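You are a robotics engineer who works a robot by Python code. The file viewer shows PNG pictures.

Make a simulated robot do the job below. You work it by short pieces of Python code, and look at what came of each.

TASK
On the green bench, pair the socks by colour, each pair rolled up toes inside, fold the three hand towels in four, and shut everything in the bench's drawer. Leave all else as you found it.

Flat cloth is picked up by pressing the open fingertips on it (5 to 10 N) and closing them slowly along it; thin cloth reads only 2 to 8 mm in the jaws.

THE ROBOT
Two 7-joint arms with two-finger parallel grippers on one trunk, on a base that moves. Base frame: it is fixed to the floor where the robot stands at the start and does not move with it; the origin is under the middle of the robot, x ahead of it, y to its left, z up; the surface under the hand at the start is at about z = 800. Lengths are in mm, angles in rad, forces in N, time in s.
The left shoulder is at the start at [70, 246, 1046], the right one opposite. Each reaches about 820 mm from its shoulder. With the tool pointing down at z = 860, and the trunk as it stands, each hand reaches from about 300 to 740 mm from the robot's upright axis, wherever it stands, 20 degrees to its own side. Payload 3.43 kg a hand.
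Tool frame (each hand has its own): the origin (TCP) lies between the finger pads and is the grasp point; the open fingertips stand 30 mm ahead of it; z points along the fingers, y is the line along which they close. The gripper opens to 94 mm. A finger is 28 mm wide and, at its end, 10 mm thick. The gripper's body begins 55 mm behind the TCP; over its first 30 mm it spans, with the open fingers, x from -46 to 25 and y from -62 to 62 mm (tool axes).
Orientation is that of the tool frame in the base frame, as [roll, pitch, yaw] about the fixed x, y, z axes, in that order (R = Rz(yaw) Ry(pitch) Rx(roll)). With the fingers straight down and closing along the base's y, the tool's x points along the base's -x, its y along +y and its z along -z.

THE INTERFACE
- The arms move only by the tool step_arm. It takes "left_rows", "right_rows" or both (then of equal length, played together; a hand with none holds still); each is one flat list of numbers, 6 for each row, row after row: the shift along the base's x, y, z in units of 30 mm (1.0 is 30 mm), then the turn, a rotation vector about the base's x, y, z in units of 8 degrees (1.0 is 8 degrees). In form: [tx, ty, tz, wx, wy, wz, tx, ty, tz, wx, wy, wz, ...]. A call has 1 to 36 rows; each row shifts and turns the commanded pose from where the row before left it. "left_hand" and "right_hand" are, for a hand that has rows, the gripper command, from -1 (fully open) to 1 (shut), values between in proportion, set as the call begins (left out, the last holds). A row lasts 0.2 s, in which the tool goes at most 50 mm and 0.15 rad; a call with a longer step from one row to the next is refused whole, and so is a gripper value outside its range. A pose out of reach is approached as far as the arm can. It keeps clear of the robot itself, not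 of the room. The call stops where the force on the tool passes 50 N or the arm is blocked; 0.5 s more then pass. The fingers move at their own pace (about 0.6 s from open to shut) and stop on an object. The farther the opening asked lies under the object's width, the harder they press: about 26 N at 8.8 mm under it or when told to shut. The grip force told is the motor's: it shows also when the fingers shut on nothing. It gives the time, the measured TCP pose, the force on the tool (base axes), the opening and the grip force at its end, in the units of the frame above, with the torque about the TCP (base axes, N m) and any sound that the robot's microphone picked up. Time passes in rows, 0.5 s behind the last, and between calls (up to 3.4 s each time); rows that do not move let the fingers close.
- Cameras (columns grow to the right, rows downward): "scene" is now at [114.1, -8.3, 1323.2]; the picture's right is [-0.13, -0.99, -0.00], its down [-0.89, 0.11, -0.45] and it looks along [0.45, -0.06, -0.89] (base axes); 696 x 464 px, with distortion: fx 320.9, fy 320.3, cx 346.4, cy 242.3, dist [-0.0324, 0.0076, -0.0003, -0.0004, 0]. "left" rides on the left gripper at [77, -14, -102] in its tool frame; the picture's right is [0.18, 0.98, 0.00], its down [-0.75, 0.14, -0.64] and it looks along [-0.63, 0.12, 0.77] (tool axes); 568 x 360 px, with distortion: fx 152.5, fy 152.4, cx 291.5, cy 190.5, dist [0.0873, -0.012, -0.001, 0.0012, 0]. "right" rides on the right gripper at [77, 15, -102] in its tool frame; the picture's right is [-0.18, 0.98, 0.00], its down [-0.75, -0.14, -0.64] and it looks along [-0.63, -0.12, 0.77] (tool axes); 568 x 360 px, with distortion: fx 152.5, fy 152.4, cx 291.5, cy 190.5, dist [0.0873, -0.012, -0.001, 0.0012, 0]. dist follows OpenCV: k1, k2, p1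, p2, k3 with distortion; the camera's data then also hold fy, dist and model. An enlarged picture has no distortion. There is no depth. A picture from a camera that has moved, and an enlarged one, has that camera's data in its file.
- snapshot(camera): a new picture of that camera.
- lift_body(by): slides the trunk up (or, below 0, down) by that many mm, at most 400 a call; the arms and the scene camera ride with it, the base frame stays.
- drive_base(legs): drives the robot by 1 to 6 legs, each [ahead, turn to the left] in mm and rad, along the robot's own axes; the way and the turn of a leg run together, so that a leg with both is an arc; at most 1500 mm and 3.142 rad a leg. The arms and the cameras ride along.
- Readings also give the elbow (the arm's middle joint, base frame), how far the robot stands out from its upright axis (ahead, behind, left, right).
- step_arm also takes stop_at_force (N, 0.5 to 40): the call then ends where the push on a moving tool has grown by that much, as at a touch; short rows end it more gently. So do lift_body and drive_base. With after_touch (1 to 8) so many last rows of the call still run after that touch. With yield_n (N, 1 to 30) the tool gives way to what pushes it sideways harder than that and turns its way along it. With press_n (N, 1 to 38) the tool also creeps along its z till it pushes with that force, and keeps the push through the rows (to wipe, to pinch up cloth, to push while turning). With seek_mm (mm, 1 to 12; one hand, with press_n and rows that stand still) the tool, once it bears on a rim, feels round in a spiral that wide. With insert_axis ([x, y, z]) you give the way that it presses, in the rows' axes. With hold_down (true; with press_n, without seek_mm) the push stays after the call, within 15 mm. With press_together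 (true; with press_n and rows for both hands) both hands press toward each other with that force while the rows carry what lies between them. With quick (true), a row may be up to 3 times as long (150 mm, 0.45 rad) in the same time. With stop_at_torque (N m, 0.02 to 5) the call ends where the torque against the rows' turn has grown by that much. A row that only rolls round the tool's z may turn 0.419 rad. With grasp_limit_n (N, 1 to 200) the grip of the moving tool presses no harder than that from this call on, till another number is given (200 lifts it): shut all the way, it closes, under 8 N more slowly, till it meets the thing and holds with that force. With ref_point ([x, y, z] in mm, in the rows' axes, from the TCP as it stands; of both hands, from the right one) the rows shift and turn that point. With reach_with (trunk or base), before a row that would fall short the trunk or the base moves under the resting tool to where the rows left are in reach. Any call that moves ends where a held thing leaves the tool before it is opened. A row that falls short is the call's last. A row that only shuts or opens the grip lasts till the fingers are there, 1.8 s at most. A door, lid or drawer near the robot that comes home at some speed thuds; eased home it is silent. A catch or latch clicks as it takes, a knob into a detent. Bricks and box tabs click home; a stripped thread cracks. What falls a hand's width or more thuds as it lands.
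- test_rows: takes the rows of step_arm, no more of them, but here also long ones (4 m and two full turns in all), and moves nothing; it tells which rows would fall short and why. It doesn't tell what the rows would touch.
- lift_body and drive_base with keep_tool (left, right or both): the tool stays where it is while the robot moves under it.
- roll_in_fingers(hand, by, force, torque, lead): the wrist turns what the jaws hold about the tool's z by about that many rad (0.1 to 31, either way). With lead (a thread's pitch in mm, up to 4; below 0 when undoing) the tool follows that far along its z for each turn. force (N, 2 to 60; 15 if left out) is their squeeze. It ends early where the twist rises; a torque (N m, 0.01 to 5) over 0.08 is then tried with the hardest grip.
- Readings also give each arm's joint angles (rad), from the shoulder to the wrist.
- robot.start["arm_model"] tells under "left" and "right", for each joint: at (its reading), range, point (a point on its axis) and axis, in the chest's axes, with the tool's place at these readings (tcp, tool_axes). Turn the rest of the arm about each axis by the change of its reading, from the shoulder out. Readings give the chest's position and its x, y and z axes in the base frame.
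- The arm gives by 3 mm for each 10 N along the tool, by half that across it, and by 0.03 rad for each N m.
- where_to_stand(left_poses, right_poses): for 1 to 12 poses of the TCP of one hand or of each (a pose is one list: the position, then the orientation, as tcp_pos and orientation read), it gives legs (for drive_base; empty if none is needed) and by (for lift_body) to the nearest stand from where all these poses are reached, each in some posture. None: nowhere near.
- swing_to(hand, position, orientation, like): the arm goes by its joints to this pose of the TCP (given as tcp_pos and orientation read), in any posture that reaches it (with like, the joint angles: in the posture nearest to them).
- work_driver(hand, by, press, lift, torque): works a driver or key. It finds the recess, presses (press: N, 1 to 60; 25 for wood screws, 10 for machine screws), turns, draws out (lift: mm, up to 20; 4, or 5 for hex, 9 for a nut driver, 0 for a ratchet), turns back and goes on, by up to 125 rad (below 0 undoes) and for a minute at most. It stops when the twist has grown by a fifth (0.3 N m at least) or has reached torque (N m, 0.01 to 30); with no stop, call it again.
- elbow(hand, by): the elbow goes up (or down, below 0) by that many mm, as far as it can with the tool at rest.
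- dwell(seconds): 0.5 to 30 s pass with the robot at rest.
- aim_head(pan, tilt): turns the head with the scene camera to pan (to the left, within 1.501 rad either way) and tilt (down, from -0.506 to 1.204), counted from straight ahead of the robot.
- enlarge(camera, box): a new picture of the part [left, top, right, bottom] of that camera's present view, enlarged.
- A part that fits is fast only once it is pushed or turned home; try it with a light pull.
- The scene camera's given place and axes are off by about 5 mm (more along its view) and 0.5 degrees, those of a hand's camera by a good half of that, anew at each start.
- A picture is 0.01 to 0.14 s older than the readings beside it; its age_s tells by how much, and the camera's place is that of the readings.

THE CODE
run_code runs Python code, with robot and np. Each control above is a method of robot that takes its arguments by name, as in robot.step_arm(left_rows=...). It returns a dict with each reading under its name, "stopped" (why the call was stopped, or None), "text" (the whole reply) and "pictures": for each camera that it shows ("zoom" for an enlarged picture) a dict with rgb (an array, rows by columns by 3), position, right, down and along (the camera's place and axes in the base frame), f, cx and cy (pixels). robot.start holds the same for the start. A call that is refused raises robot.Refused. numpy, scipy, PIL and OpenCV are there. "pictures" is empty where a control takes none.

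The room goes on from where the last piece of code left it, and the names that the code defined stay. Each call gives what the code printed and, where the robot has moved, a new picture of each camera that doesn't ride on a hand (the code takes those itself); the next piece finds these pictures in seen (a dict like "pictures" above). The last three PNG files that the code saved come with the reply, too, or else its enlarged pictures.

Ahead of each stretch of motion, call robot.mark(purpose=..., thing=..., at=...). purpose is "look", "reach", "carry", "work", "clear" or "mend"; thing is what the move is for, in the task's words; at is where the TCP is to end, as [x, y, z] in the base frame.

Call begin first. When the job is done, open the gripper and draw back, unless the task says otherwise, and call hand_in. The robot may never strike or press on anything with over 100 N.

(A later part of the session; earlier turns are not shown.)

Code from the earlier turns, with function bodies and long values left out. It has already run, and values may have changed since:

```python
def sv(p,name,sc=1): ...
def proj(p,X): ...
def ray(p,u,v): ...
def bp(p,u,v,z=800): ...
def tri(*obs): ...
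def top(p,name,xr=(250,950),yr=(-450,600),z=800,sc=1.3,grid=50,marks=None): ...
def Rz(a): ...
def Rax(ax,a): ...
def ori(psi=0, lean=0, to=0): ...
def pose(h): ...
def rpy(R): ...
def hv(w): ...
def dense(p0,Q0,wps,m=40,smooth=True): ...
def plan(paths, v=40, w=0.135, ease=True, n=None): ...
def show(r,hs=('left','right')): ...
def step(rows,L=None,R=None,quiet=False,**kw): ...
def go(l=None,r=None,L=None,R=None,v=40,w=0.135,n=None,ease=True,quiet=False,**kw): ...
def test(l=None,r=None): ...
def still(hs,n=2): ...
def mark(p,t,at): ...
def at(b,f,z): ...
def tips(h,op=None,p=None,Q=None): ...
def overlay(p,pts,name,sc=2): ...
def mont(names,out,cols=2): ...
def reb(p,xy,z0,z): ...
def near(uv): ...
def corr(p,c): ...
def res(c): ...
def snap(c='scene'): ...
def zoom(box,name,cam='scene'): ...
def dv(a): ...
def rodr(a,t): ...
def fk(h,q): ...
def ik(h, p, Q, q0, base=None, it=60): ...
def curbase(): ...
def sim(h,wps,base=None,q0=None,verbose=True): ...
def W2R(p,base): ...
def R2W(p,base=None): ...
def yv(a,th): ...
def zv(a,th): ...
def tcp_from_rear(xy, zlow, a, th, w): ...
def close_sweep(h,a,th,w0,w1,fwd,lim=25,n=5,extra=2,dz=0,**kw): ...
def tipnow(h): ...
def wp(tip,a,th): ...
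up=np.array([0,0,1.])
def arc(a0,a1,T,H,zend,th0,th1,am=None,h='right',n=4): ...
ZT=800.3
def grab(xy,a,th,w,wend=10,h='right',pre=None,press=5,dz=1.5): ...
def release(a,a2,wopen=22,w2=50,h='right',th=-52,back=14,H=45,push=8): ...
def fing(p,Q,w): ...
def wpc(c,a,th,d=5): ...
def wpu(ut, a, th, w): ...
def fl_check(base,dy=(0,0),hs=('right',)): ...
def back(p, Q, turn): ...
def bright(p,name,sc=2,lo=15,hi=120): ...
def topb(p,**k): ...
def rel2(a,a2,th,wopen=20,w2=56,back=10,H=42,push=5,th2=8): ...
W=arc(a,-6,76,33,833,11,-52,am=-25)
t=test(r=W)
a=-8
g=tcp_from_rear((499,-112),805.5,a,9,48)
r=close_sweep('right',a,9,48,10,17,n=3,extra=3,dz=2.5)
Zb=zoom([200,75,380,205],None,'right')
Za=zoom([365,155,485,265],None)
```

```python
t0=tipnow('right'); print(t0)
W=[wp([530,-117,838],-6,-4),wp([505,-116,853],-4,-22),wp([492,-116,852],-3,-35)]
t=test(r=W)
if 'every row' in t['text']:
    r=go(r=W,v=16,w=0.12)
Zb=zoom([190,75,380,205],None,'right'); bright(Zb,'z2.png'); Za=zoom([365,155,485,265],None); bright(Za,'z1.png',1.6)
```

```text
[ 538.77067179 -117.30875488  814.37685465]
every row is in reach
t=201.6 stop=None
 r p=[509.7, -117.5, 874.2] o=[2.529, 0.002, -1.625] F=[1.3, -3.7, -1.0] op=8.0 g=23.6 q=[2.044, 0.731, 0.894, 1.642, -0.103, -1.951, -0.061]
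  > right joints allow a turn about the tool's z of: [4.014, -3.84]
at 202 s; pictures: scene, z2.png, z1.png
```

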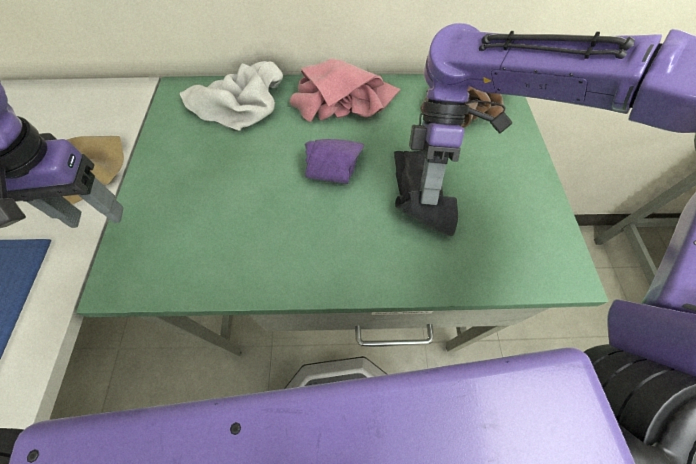

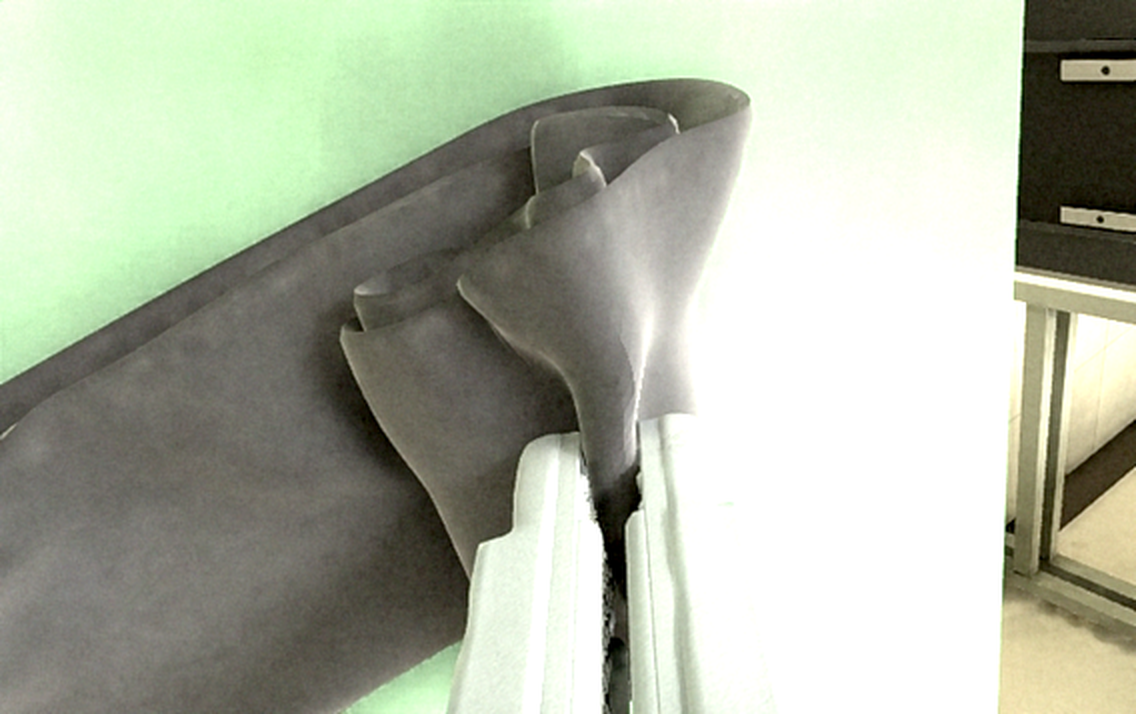

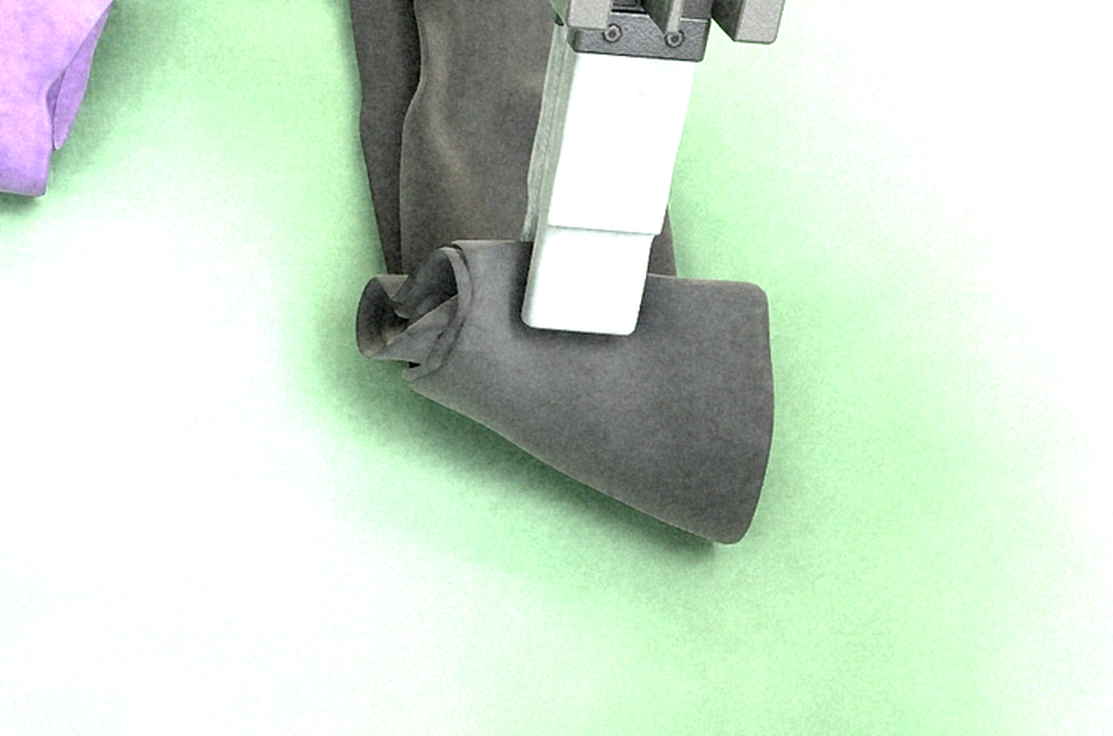

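```python
print(bp(Zb,345/2,330/2,815),bp(Zb,345/2,330/2,825),bp(Zb,460/2,560/2,820))
W=[wp([508,-115,846],-2,-42),wp([532,-114,842],0,-50),wp([548,-113,838],1,-55)]
t=test(r=W)
if 'every row' in t['text']:
    r=go(r=W,v=14,w=0.12)
Zb=zoom([190,75,380,205],None,'right'); bright(Zb,'z2.png'); Za=zoom([365,145,485,255],None); bright(Za,'z1.png',1.6)
```

```text
[ 515.20601923 -148.55882014  815.        ] [ 517.70062873 -151.81505299  825.        ] [ 513.85202643 -100.13821954  820.        ]
every row is in reach
t=203.3 stop=None
 r p=[572.5, -112.4, 854.4] o=[2.187, -0.003, -1.553] F=[1.1, -3.3, -0.2] op=7.8 g=23.5 q=[1.792, 0.33, 0.731, 0.927, 0.66, -2.646, 0.035]
  > right joints allow a turn about the tool's z of: [3.491, -3.316]
at 204 s; pictures: scene, z2.png, z1.png
```

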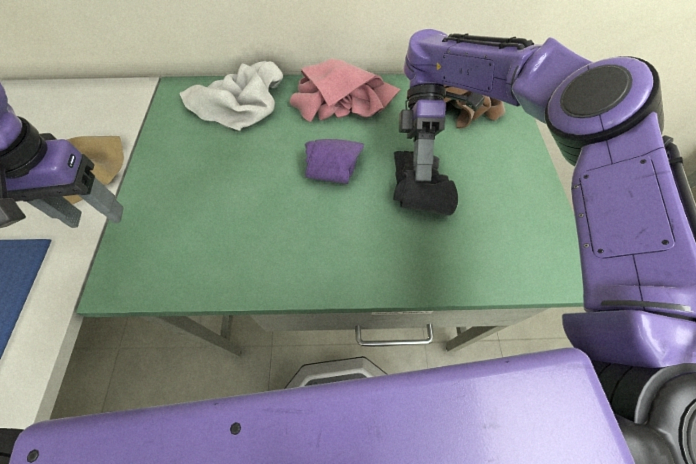

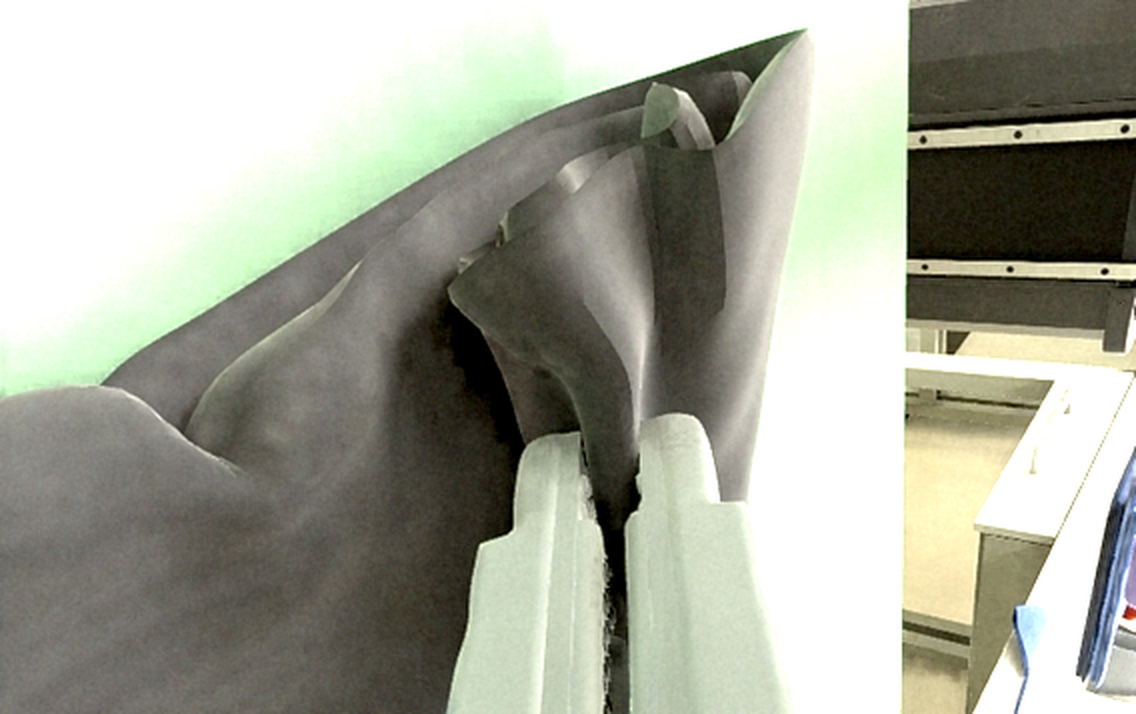

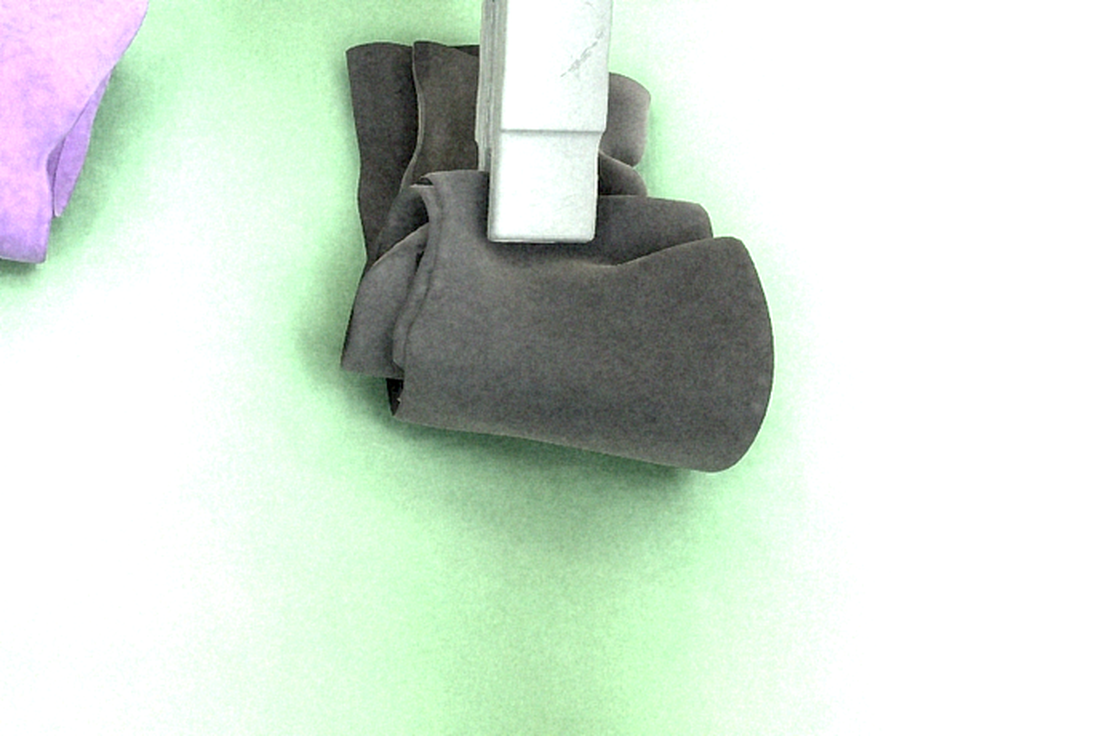

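```python
t1=tipnow('right'); a=1
W1=[wp(t1+5*dv(a)+4*up,a,-53),wp(t1+24*dv(a)+14*up,a,-46)]
W2=[wp(t1+26*dv(a)+42*up,a,-30),wp(t1-20*dv(a)+46*up,-4,10)]
t=test(r=W1+W2)
if 'every row' in t['text']:
    go(r=W1,R=22,v=8,quiet=True); r=go(r=W2,R=64,v=25)
Zb=zoom([170,70,380,215],None,'right'); bright(Zb,'z2.png'); Za=zoom([365,145,485,255],None); bright(Za,'z1.png',1.6)
topb(Zb,xr=(450,670),yr=(-200,-30),z=828,sc=4.5,grid=20)
```

```text
every row is in reach
t=207.7 stop=None
 r p=[522.3, -113.1, 913.1] o=[-2.96, 0.002, -1.641] F=[0.6, -4.3, -2.2] op=63.9 g=0.0 q=[2.327, 0.935, 0.925, 2.154, -0.941, -1.543, 0.202]
  > right joints allow a turn about the tool's z of: [4.363, -3.316]
at 208 s; pictures: scene, z2.png, z1.png, t.png
```

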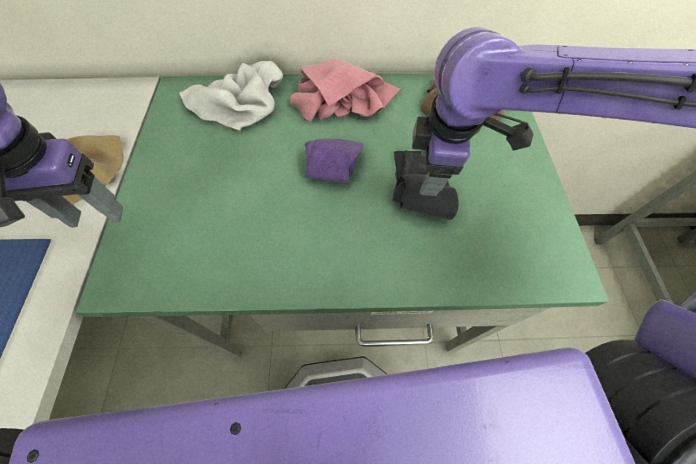

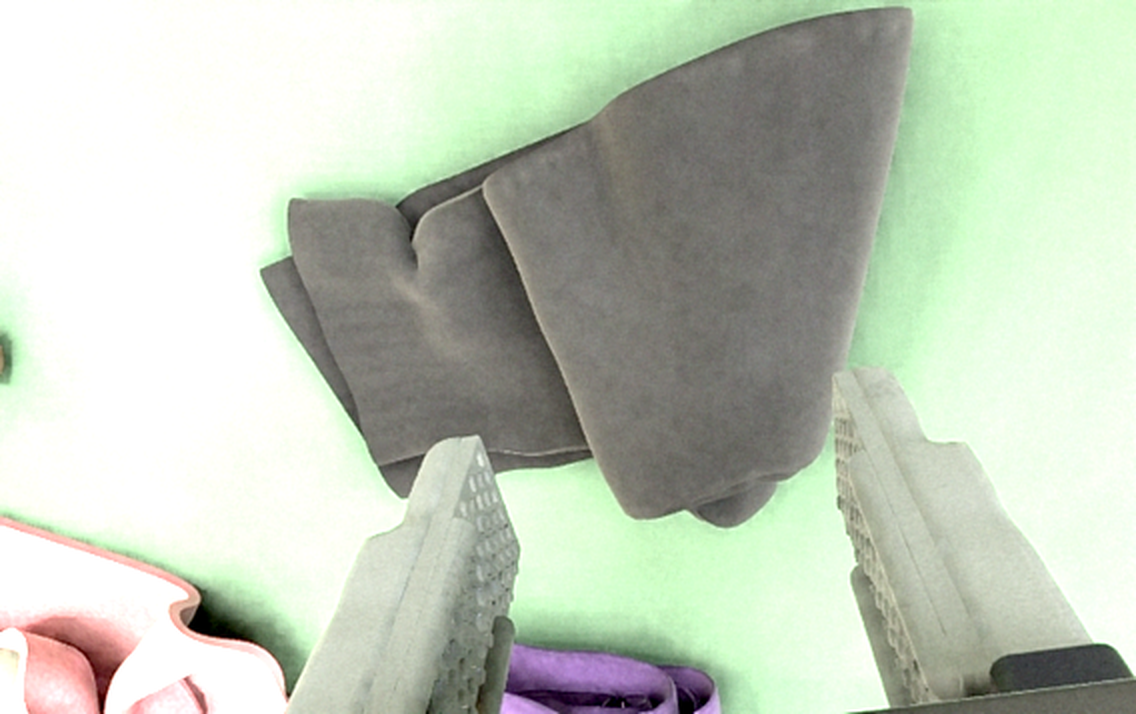

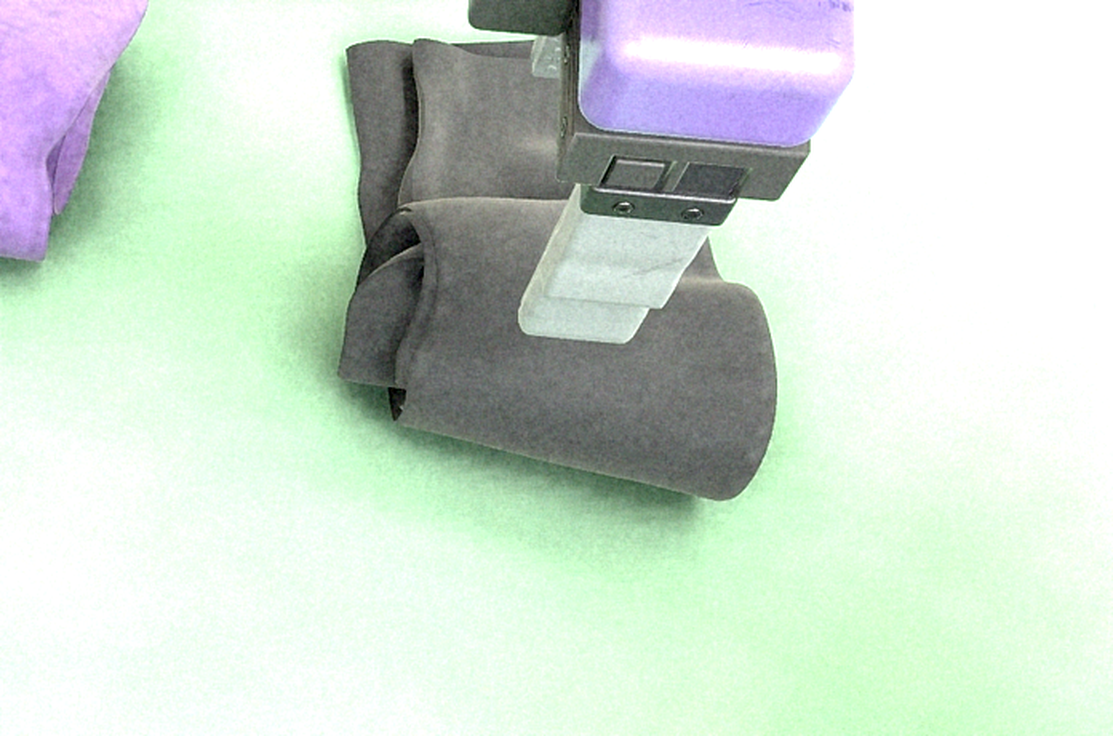

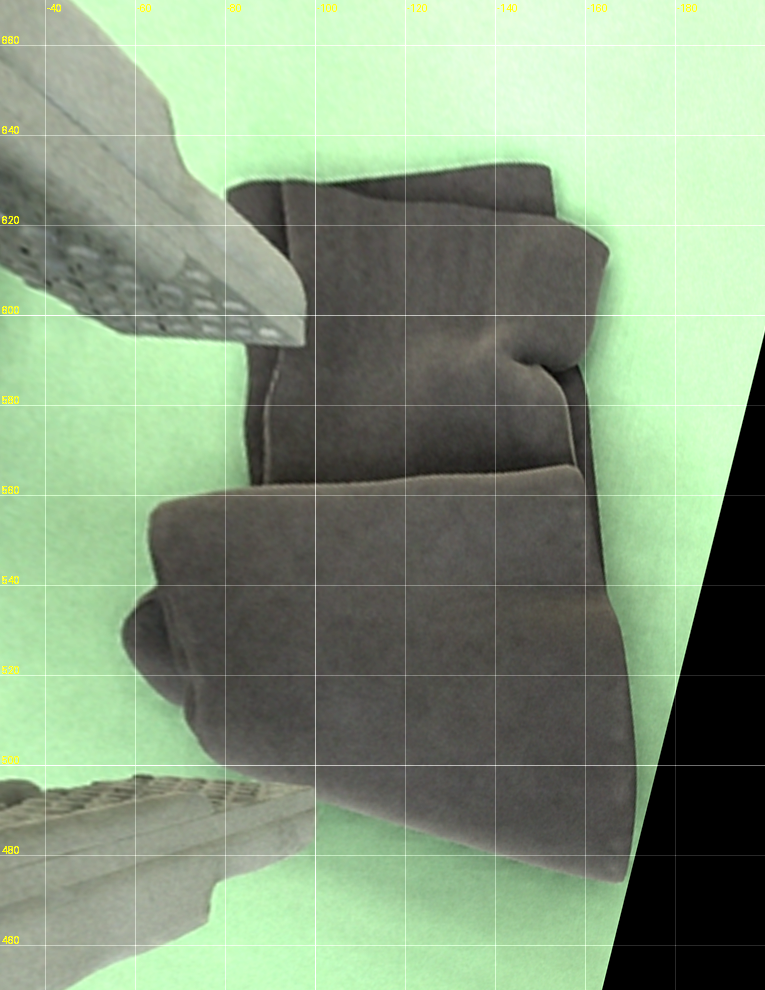

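```python
Zp=zoom([255,195,320,235],None,'right'); bright(Zp,'z3.png',2,10,170)
a=-6
mark('work','black socks, roll',[530,-116,840])
g=tcp_from_rear((485,-110),ZT+50,a,15,56)
r=grab((485,-110),a,15,56,wend=14,dz=1,press=7,pre=[(g,ori(a+90,15,a))])
bright(zoom([200,75,380,205],None,'right'),'r0.png')
t0=tipnow('right'); print(t0)
W=[wp([t0[0]-4,-115,832],-5,-2),wp([t0[0]-6,-115,852],-3,-22),wp([t0[0]+12,-114,852],-1,-40),wp([t0[0]+32,-114,842],0,-53)]
t=test(r=W)
if 'every row' in t['text'] and r['right_opening']>8:
    r=go(r=W,v=16,w=0.12)
Zb=zoom([190,75,380,205],None,'right'); bright(Zb,'z2.png')
```

```text
low 799.9 [-1.1, -4.4, 9.7] [0.72, 0.12, 0.11]
t=212.0 stop=None
 r p=[521.0, -113.0, 839.4] o=[-2.878, 0.005, -1.669] F=[-9.5, -5.3, 20.7] op=13.6 g=25.5 q=[2.187, 0.915, 0.838, 2.21, -1.293, -1.358, 0.319]
  > right joints allow a turn about the tool's z of: [4.363, -3.316]
[ 528.7930617  -113.62225746  810.43655778]
every row is in reach
t=216.4 stop=None
 r p=[589.7, -115.5, 850.3] o=[2.215, -0.009, -1.567] F=[1.5, -3.1, 0.2] op=11.7 g=21.7 q=[1.759, 0.283, 0.702, 0.803, 0.728, -2.714, 0.049]
  > right joints allow a turn about the tool's z of: [3.316, -3.142]
at 216 s; pictures: scene, z3.png, r0.png, z2.png
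```

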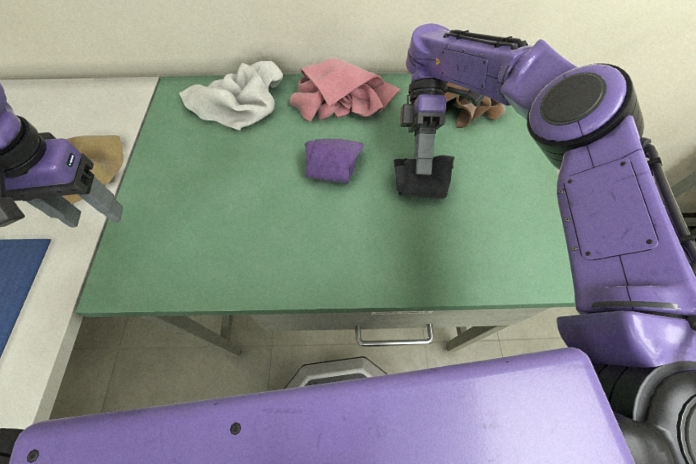

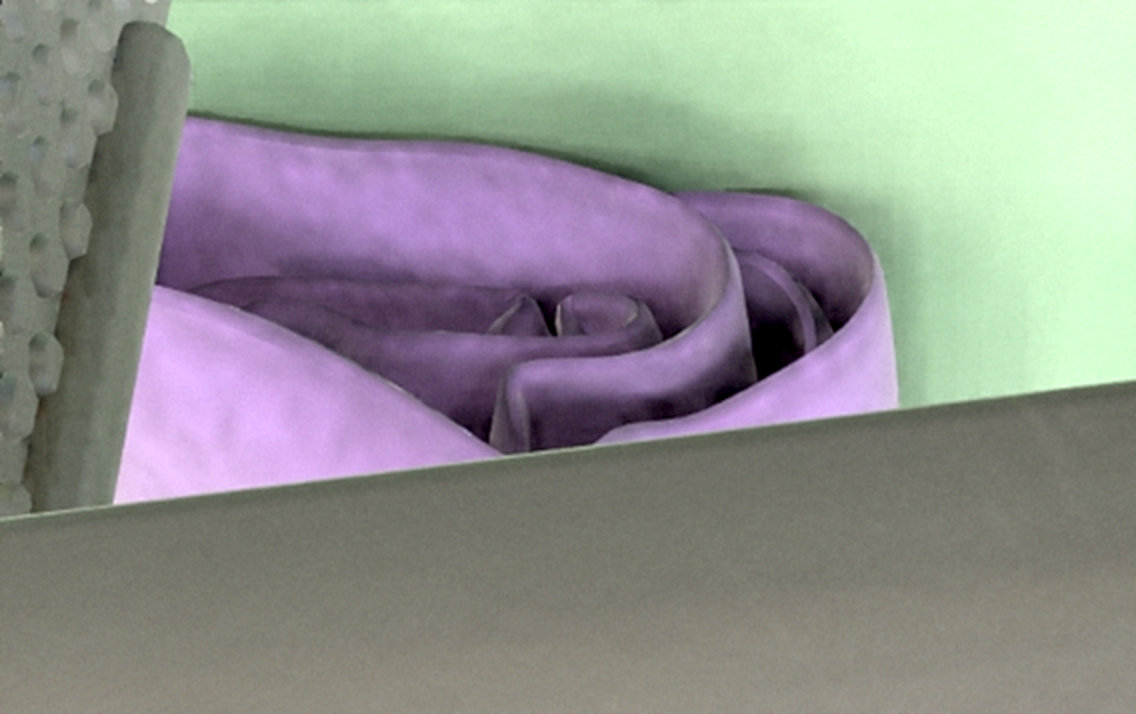

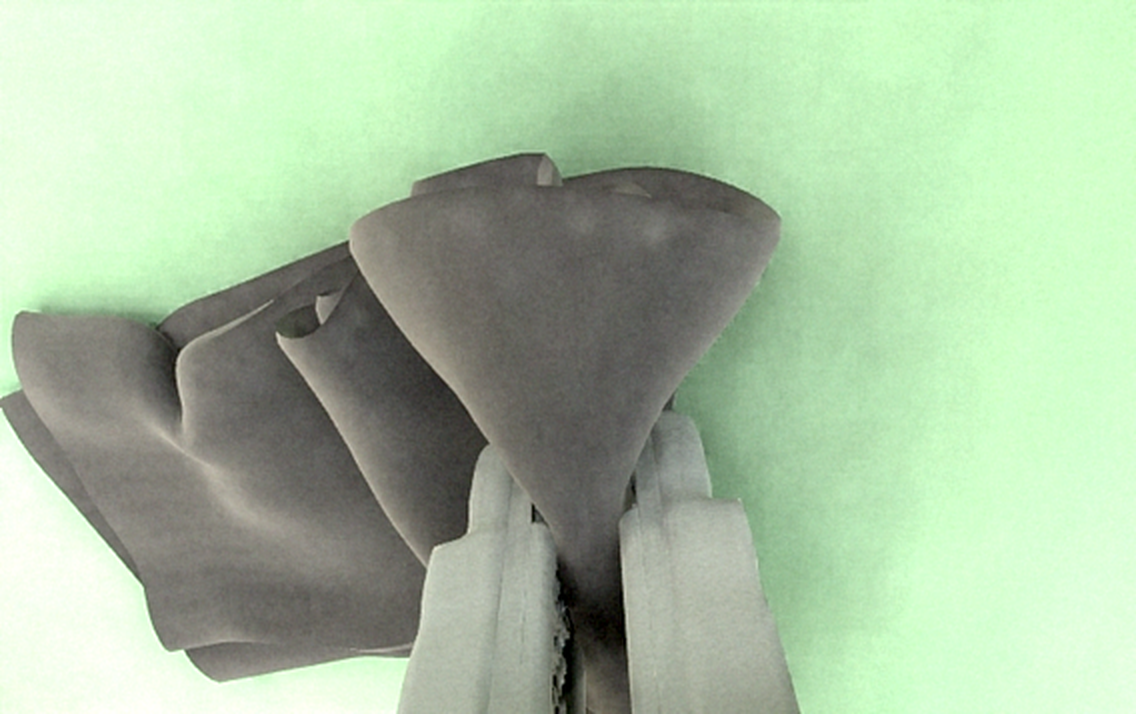

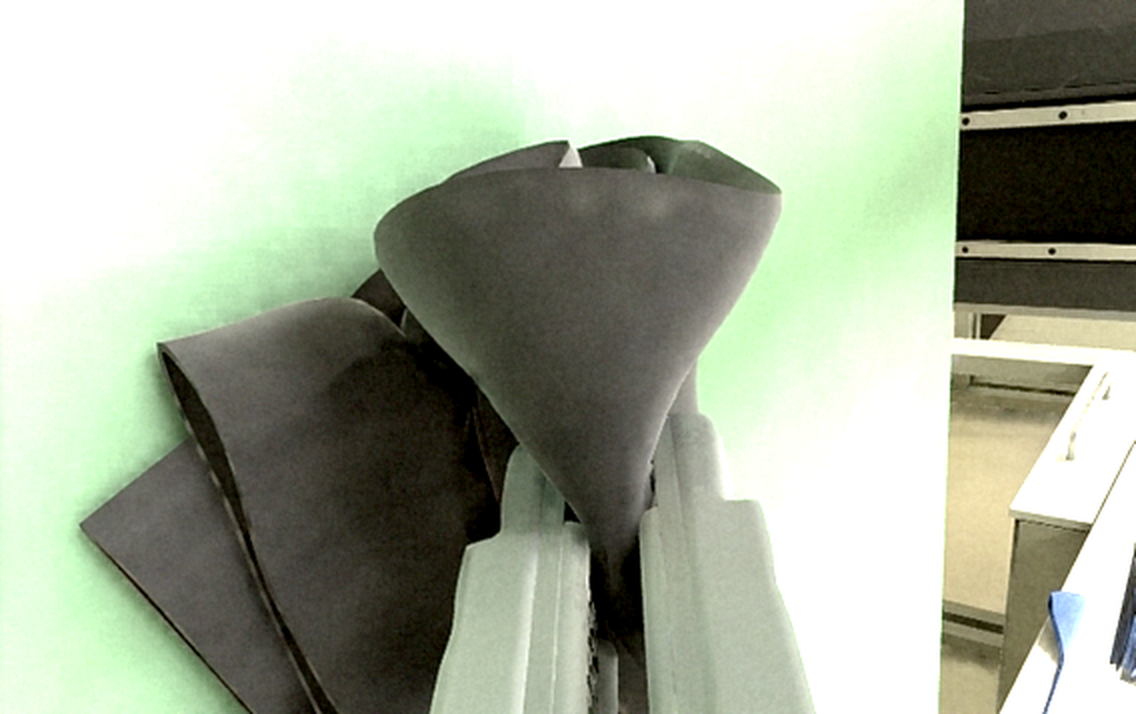

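```python
print(bp(Zb,82/2,525/2,803),bp(Zb,160/2,345/2,812))
t1=tipnow('right'); a=0; print(t1)
W0=[wp(t1+[26,0,-2],a,-45)]
t2=t1+[26,0,-2]
W1=[wp(t2+[4,0,5],a,-43),wp(t2+[20,0,18],a,-34)]
W2=[wp(t2+[20,0,50],a,-20),wp([600,-40,900],0,0)]
t=test(r=W0+W1+W2)
if 'every row' in t['text']:
    go(r=W0,v=12,quiet=True)
    mark('clear','black socks',W2[-1][0])
    go(r=W1,R=30,v=8,quiet=True); r=go(r=W2,R=94,v=25)
Zb=zoom([130,0,430,215],None,'right'); bright(Zb,'z2.png',2,10,150); Za=zoom([290,110,490,245],None); bright(Za,'z1.png',1.6,10,150)
```

```text
[ 633.76268785 -144.64029491  803.        ] [ 616.90384058 -162.37778446  812.        ]
[ 565.71344051 -115.75321195  832.28387258]
every row is in reach
t=221.3 stop=None
 r p=[600.2, -40.8, 929.8] o=[3.138, 0.002, -1.574] F=[0.7, -4.8, -2.2] op=94.0 g=0.0 q=[2.201, 0.52, 0.942, 1.583, -0.548, -1.58, -0.112]
  > right joints allow a turn about the tool's z of: [4.014, -3.665]
at 221 s; pictures: scene, z2.png, z1.png
```

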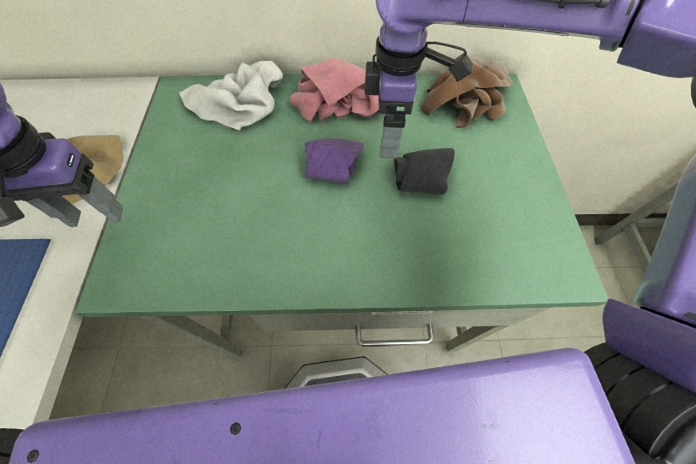

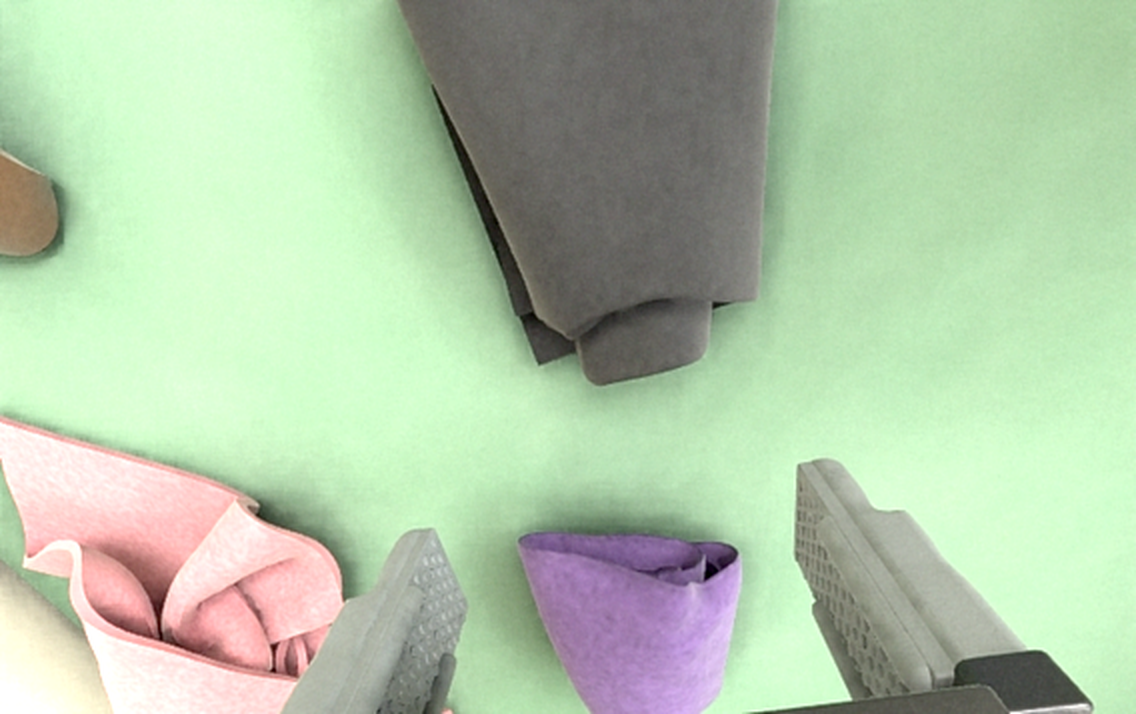

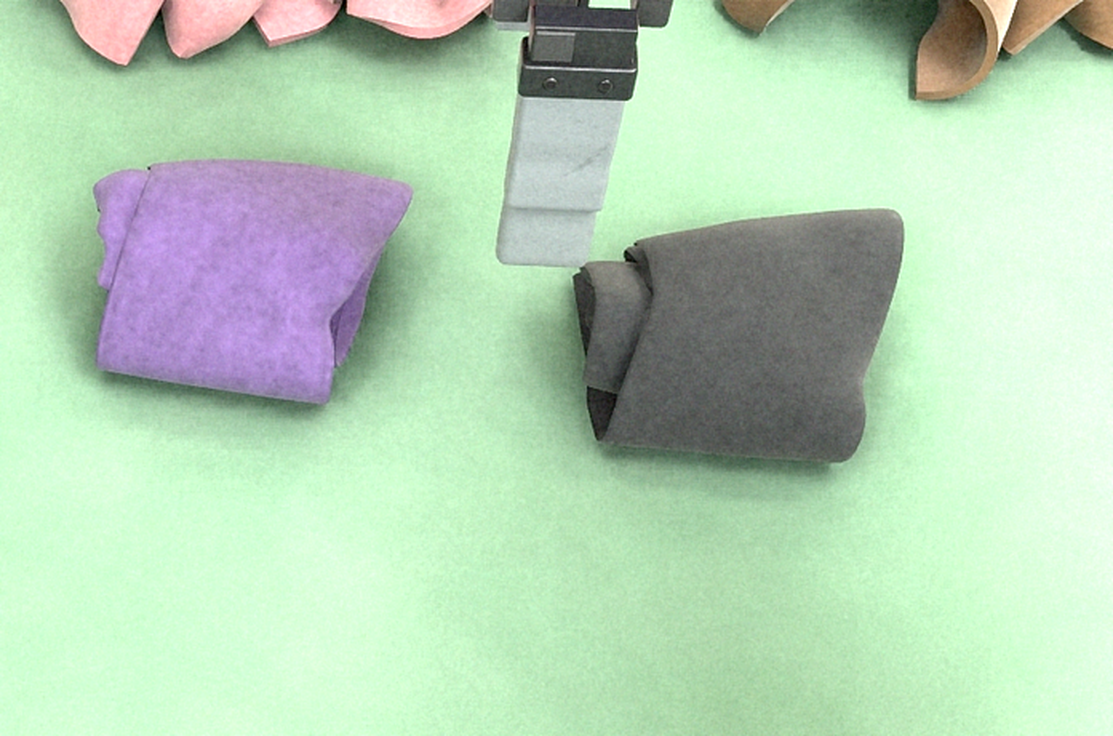

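```python
for n,uv,z in (('b rear L',(600,440),806),('b rear R',(840,462),815),('b cuff',(575,275),803),('p rear L',(100,365),812),('p rear R',(325,403),812)): print(n,bp(Za,uv[0]/1.6,uv[1]/1.6,z).round())
print('b cuff',bp(Zb,540/2,363/2,803),bp(Zb,435/2,88/2,806))
print('b front L',tri((Za,632/1.6,250/1.6),(Zb,570/2,337/2)))
print('p front R',tri((Za,411/1.6,190/1.6),(Zb,520/2,540/2)))
print('p rear R',tri((Za,328/1.6,398/1.6),(Zb,738/2,550/2)))
top(Za,'t.png',xr=(500,720),yr=(-220,160),z=825,sc=3.2,grid=20)
```

```text
b rear L [544. -72. 806.]
b rear R [ 532. -155.  815.]
b cuff [624. -66. 803.]
p rear L [565. 110. 812.]
p rear R [552.  28. 812.]
b cuff [621.6385236  -65.55492212 803.        ] [ 631.84568517 -144.72290703  806.        ]
b front L (array([604.54574988, -80.0171269 , 839.18831359]), [0.470022275752113, 0.47002227575218675])
p front R (array([646.36510785,  -1.2913316 , 821.51909949]), [0.0955167034007102, 0.09551670340062927])
p rear R (array([551.40407053,  26.5555415 , 814.83205139]), [0.3088576934445116, 0.30885769344451347])
at 221 s; pictures: t.png
```

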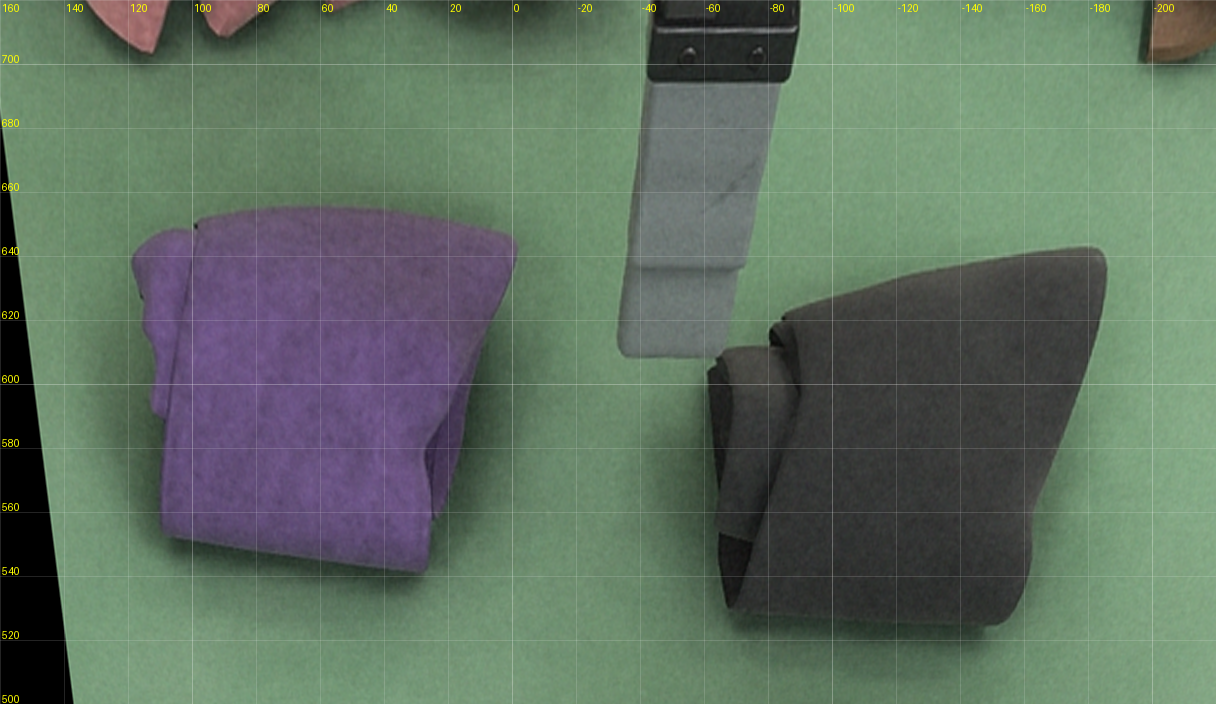

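```python
def softpick(c,a,pre,h='right',z=None,w=44):
    c=np.array([c[0],c[1],0.]); z=z or ZT+30.8
    W=pre+[(c-10*dv(a)+[0,0,z+48],ori(a+90,7,a)),(c-9*dv(a)+[0,0,z+16],ori(a+90,7,a)),(c+[0,0,z],ori(a+90,0,a))]
    go(**{h[0]:W,h[0].upper():94},v=22)
    return step(still((h,),4),**{h[0].upper():w},grasp_limit_n=12)
mark('reach','black sock roll',[586,-113,831])
r=softpick((586,-113),2,[(np.array([585,-95,915.]),ori(91,3,2))])
Zb=zoom([130,40,430,235],None,'right'); bright(Zb,'z2.png',2,10,150)
```

```text
t=223.5 stop=None
 r p=[585.6, -112.2, 831.3] o=[-3.138, 0.0, -1.531] F=[0.7, -5.3, -1.8] op=94.0 g=0.1 q=[2.089, 0.745, 0.852, 1.78, -0.862, -1.382, -0.213]
  > right joints allow a turn about the tool's z of: [4.363, -2.967]
t=227.3 stop=None
 r p=[586.2, -112.2, 831.4] o=[3.142, -0.002, -1.531] F=[0.4, -4.2, -0.4] op=43.7 g=2.4 q=[2.089, 0.742, 0.85, 1.775, -0.855, -1.384, -0.216]
  > right joints allow a turn about the tool's z of: [4.363, -2.967]
at 227 s; pictures: scene, z2.png
```

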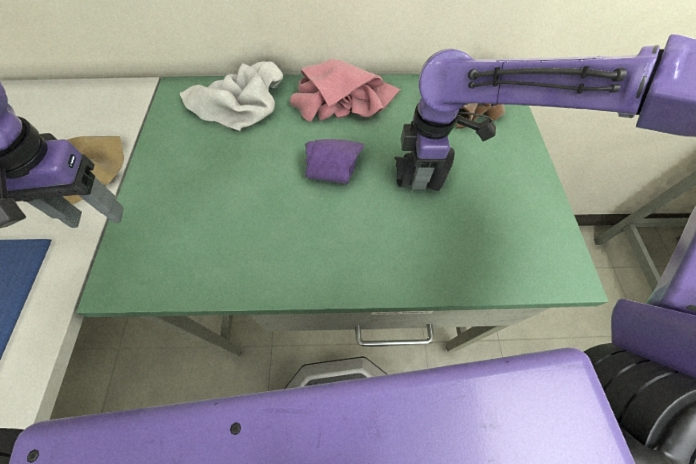

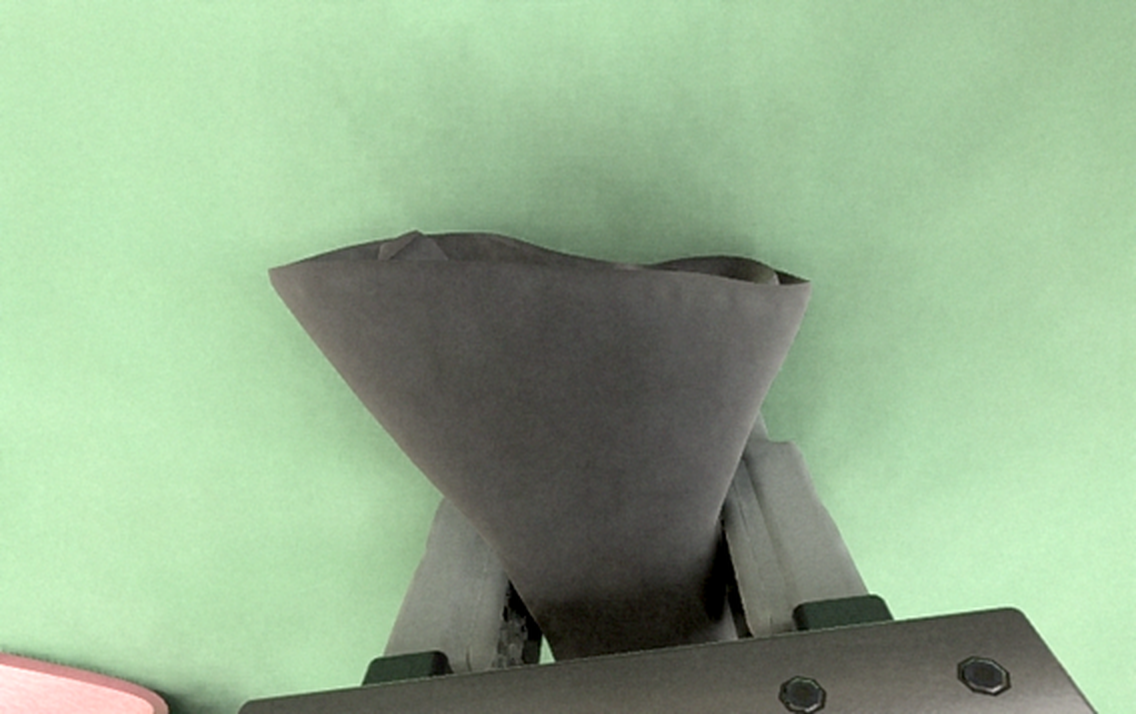

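```python
p,Q=pose('right')
tg=np.array([530,-332,832.]); Qt=ori(93)
mark('carry','black sock roll',tg)
r=go(r=[(p+[-3,-12,8],Q),(tg+[3,12,7],Qt),(tg,Qt)],v=30)
mark('clear','black sock roll',tg+[0,0,80])
r=step(still(('right',),2),R=94,quiet=True)
mark('reach','purple sock roll',[604,64,831])
r=go(r=[(tg+[0,3,75],Qt),([570,-150,935],ori(88)),([595,40,925],ori(86,4,-4))],v=38)
Za=zoom([290,110,590,320],None); bright(Za,'z1.png',1.6,10,170)
```

```text
t=229.8 stop=None
 r p=[529.7, -331.1, 833.3] o=[-3.131, 0.003, -1.517] F=[1.9, -1.6, 2.4] op=43.5 g=1.7 q=[2.438, 1.574, 0.635, 2.007, -1.033, -1.813, -0.45]
  > right joints allow a turn about the tool's z of: [3.316, -2.443]
t=234.8 stop=None
 r p=[594.7, 39.4, 923.3] o=[-3.086, -0.004, -1.646] F=[0.4, -4.4, -2.2] op=93.8 g=0.1 q=[2.149, 0.302, 0.991, 1.475, -0.574, -1.518, 0.054]
  > right joints allow a turn about the tool's z of: [3.665, -3.84]
at 235 s; pictures: scene, z1.png
```

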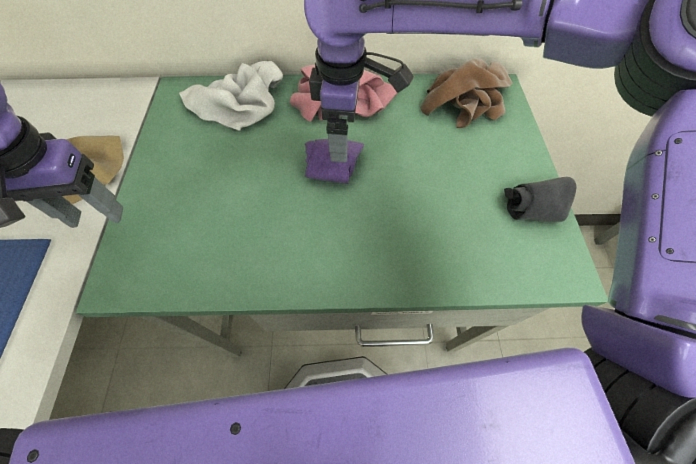

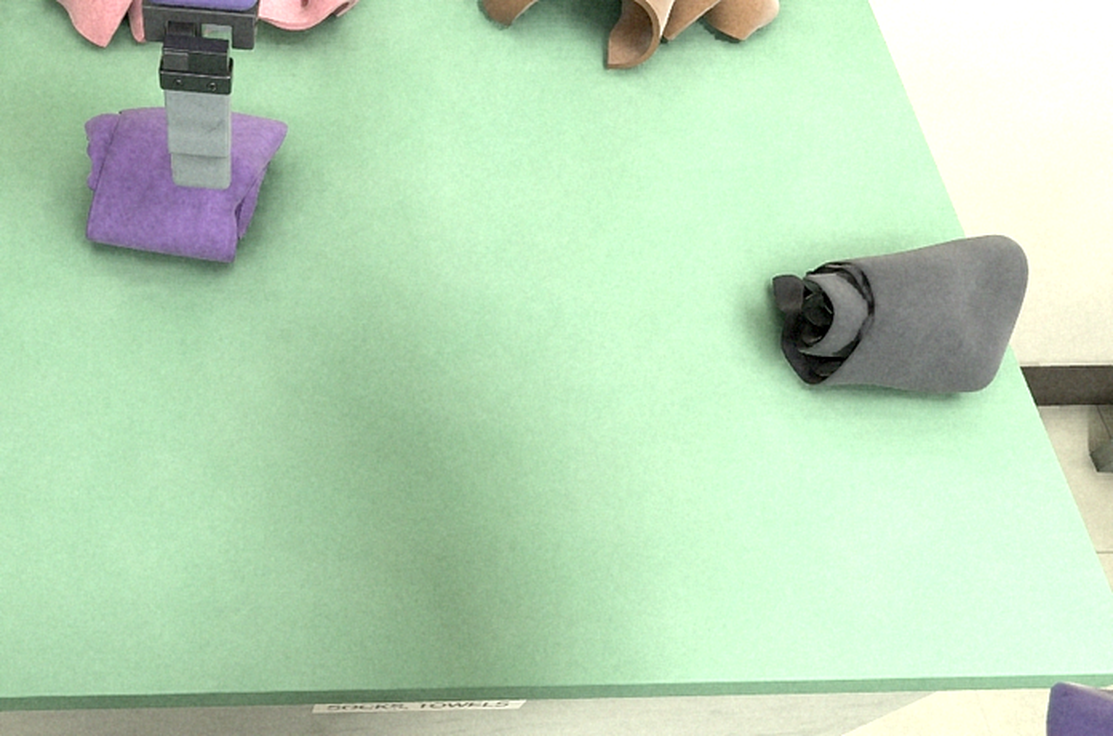

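```python
Zk=zoom([490,160,590,235],None); bright(Zk,'z3.png',1.6,10,130)
r=softpick((605,64),-4,[])
Zb=zoom([130,40,430,235],None,'right'); bright(Zb,'z2.png',2,10,190)
```

```text
t=236.4 stop=None
 r p=[604.8, 63.8, 831.0] o=[-3.142, 0.002, -1.644] F=[0.5, -4.1, -2.2] op=93.8 g=0.0 q=[1.93, 0.204, 0.974, 1.332, -0.67, -1.405, -0.003]
  > right joints allow a turn about the tool's z of: [3.665, -3.316]
t=240.0 stop=None
 r p=[605.1, 63.7, 831.1] o=[-3.138, 0.002, -1.644] F=[-0.1, -4.5, -1.5] op=44.2 g=1.7 q=[1.932, 0.202, 0.972, 1.333, -0.672, -1.4, -0.003]
  > right joints allow a turn about the tool's z of: [3.665, -3.316]
at 240 s; pictures: scene, z3.png, z2.png
```

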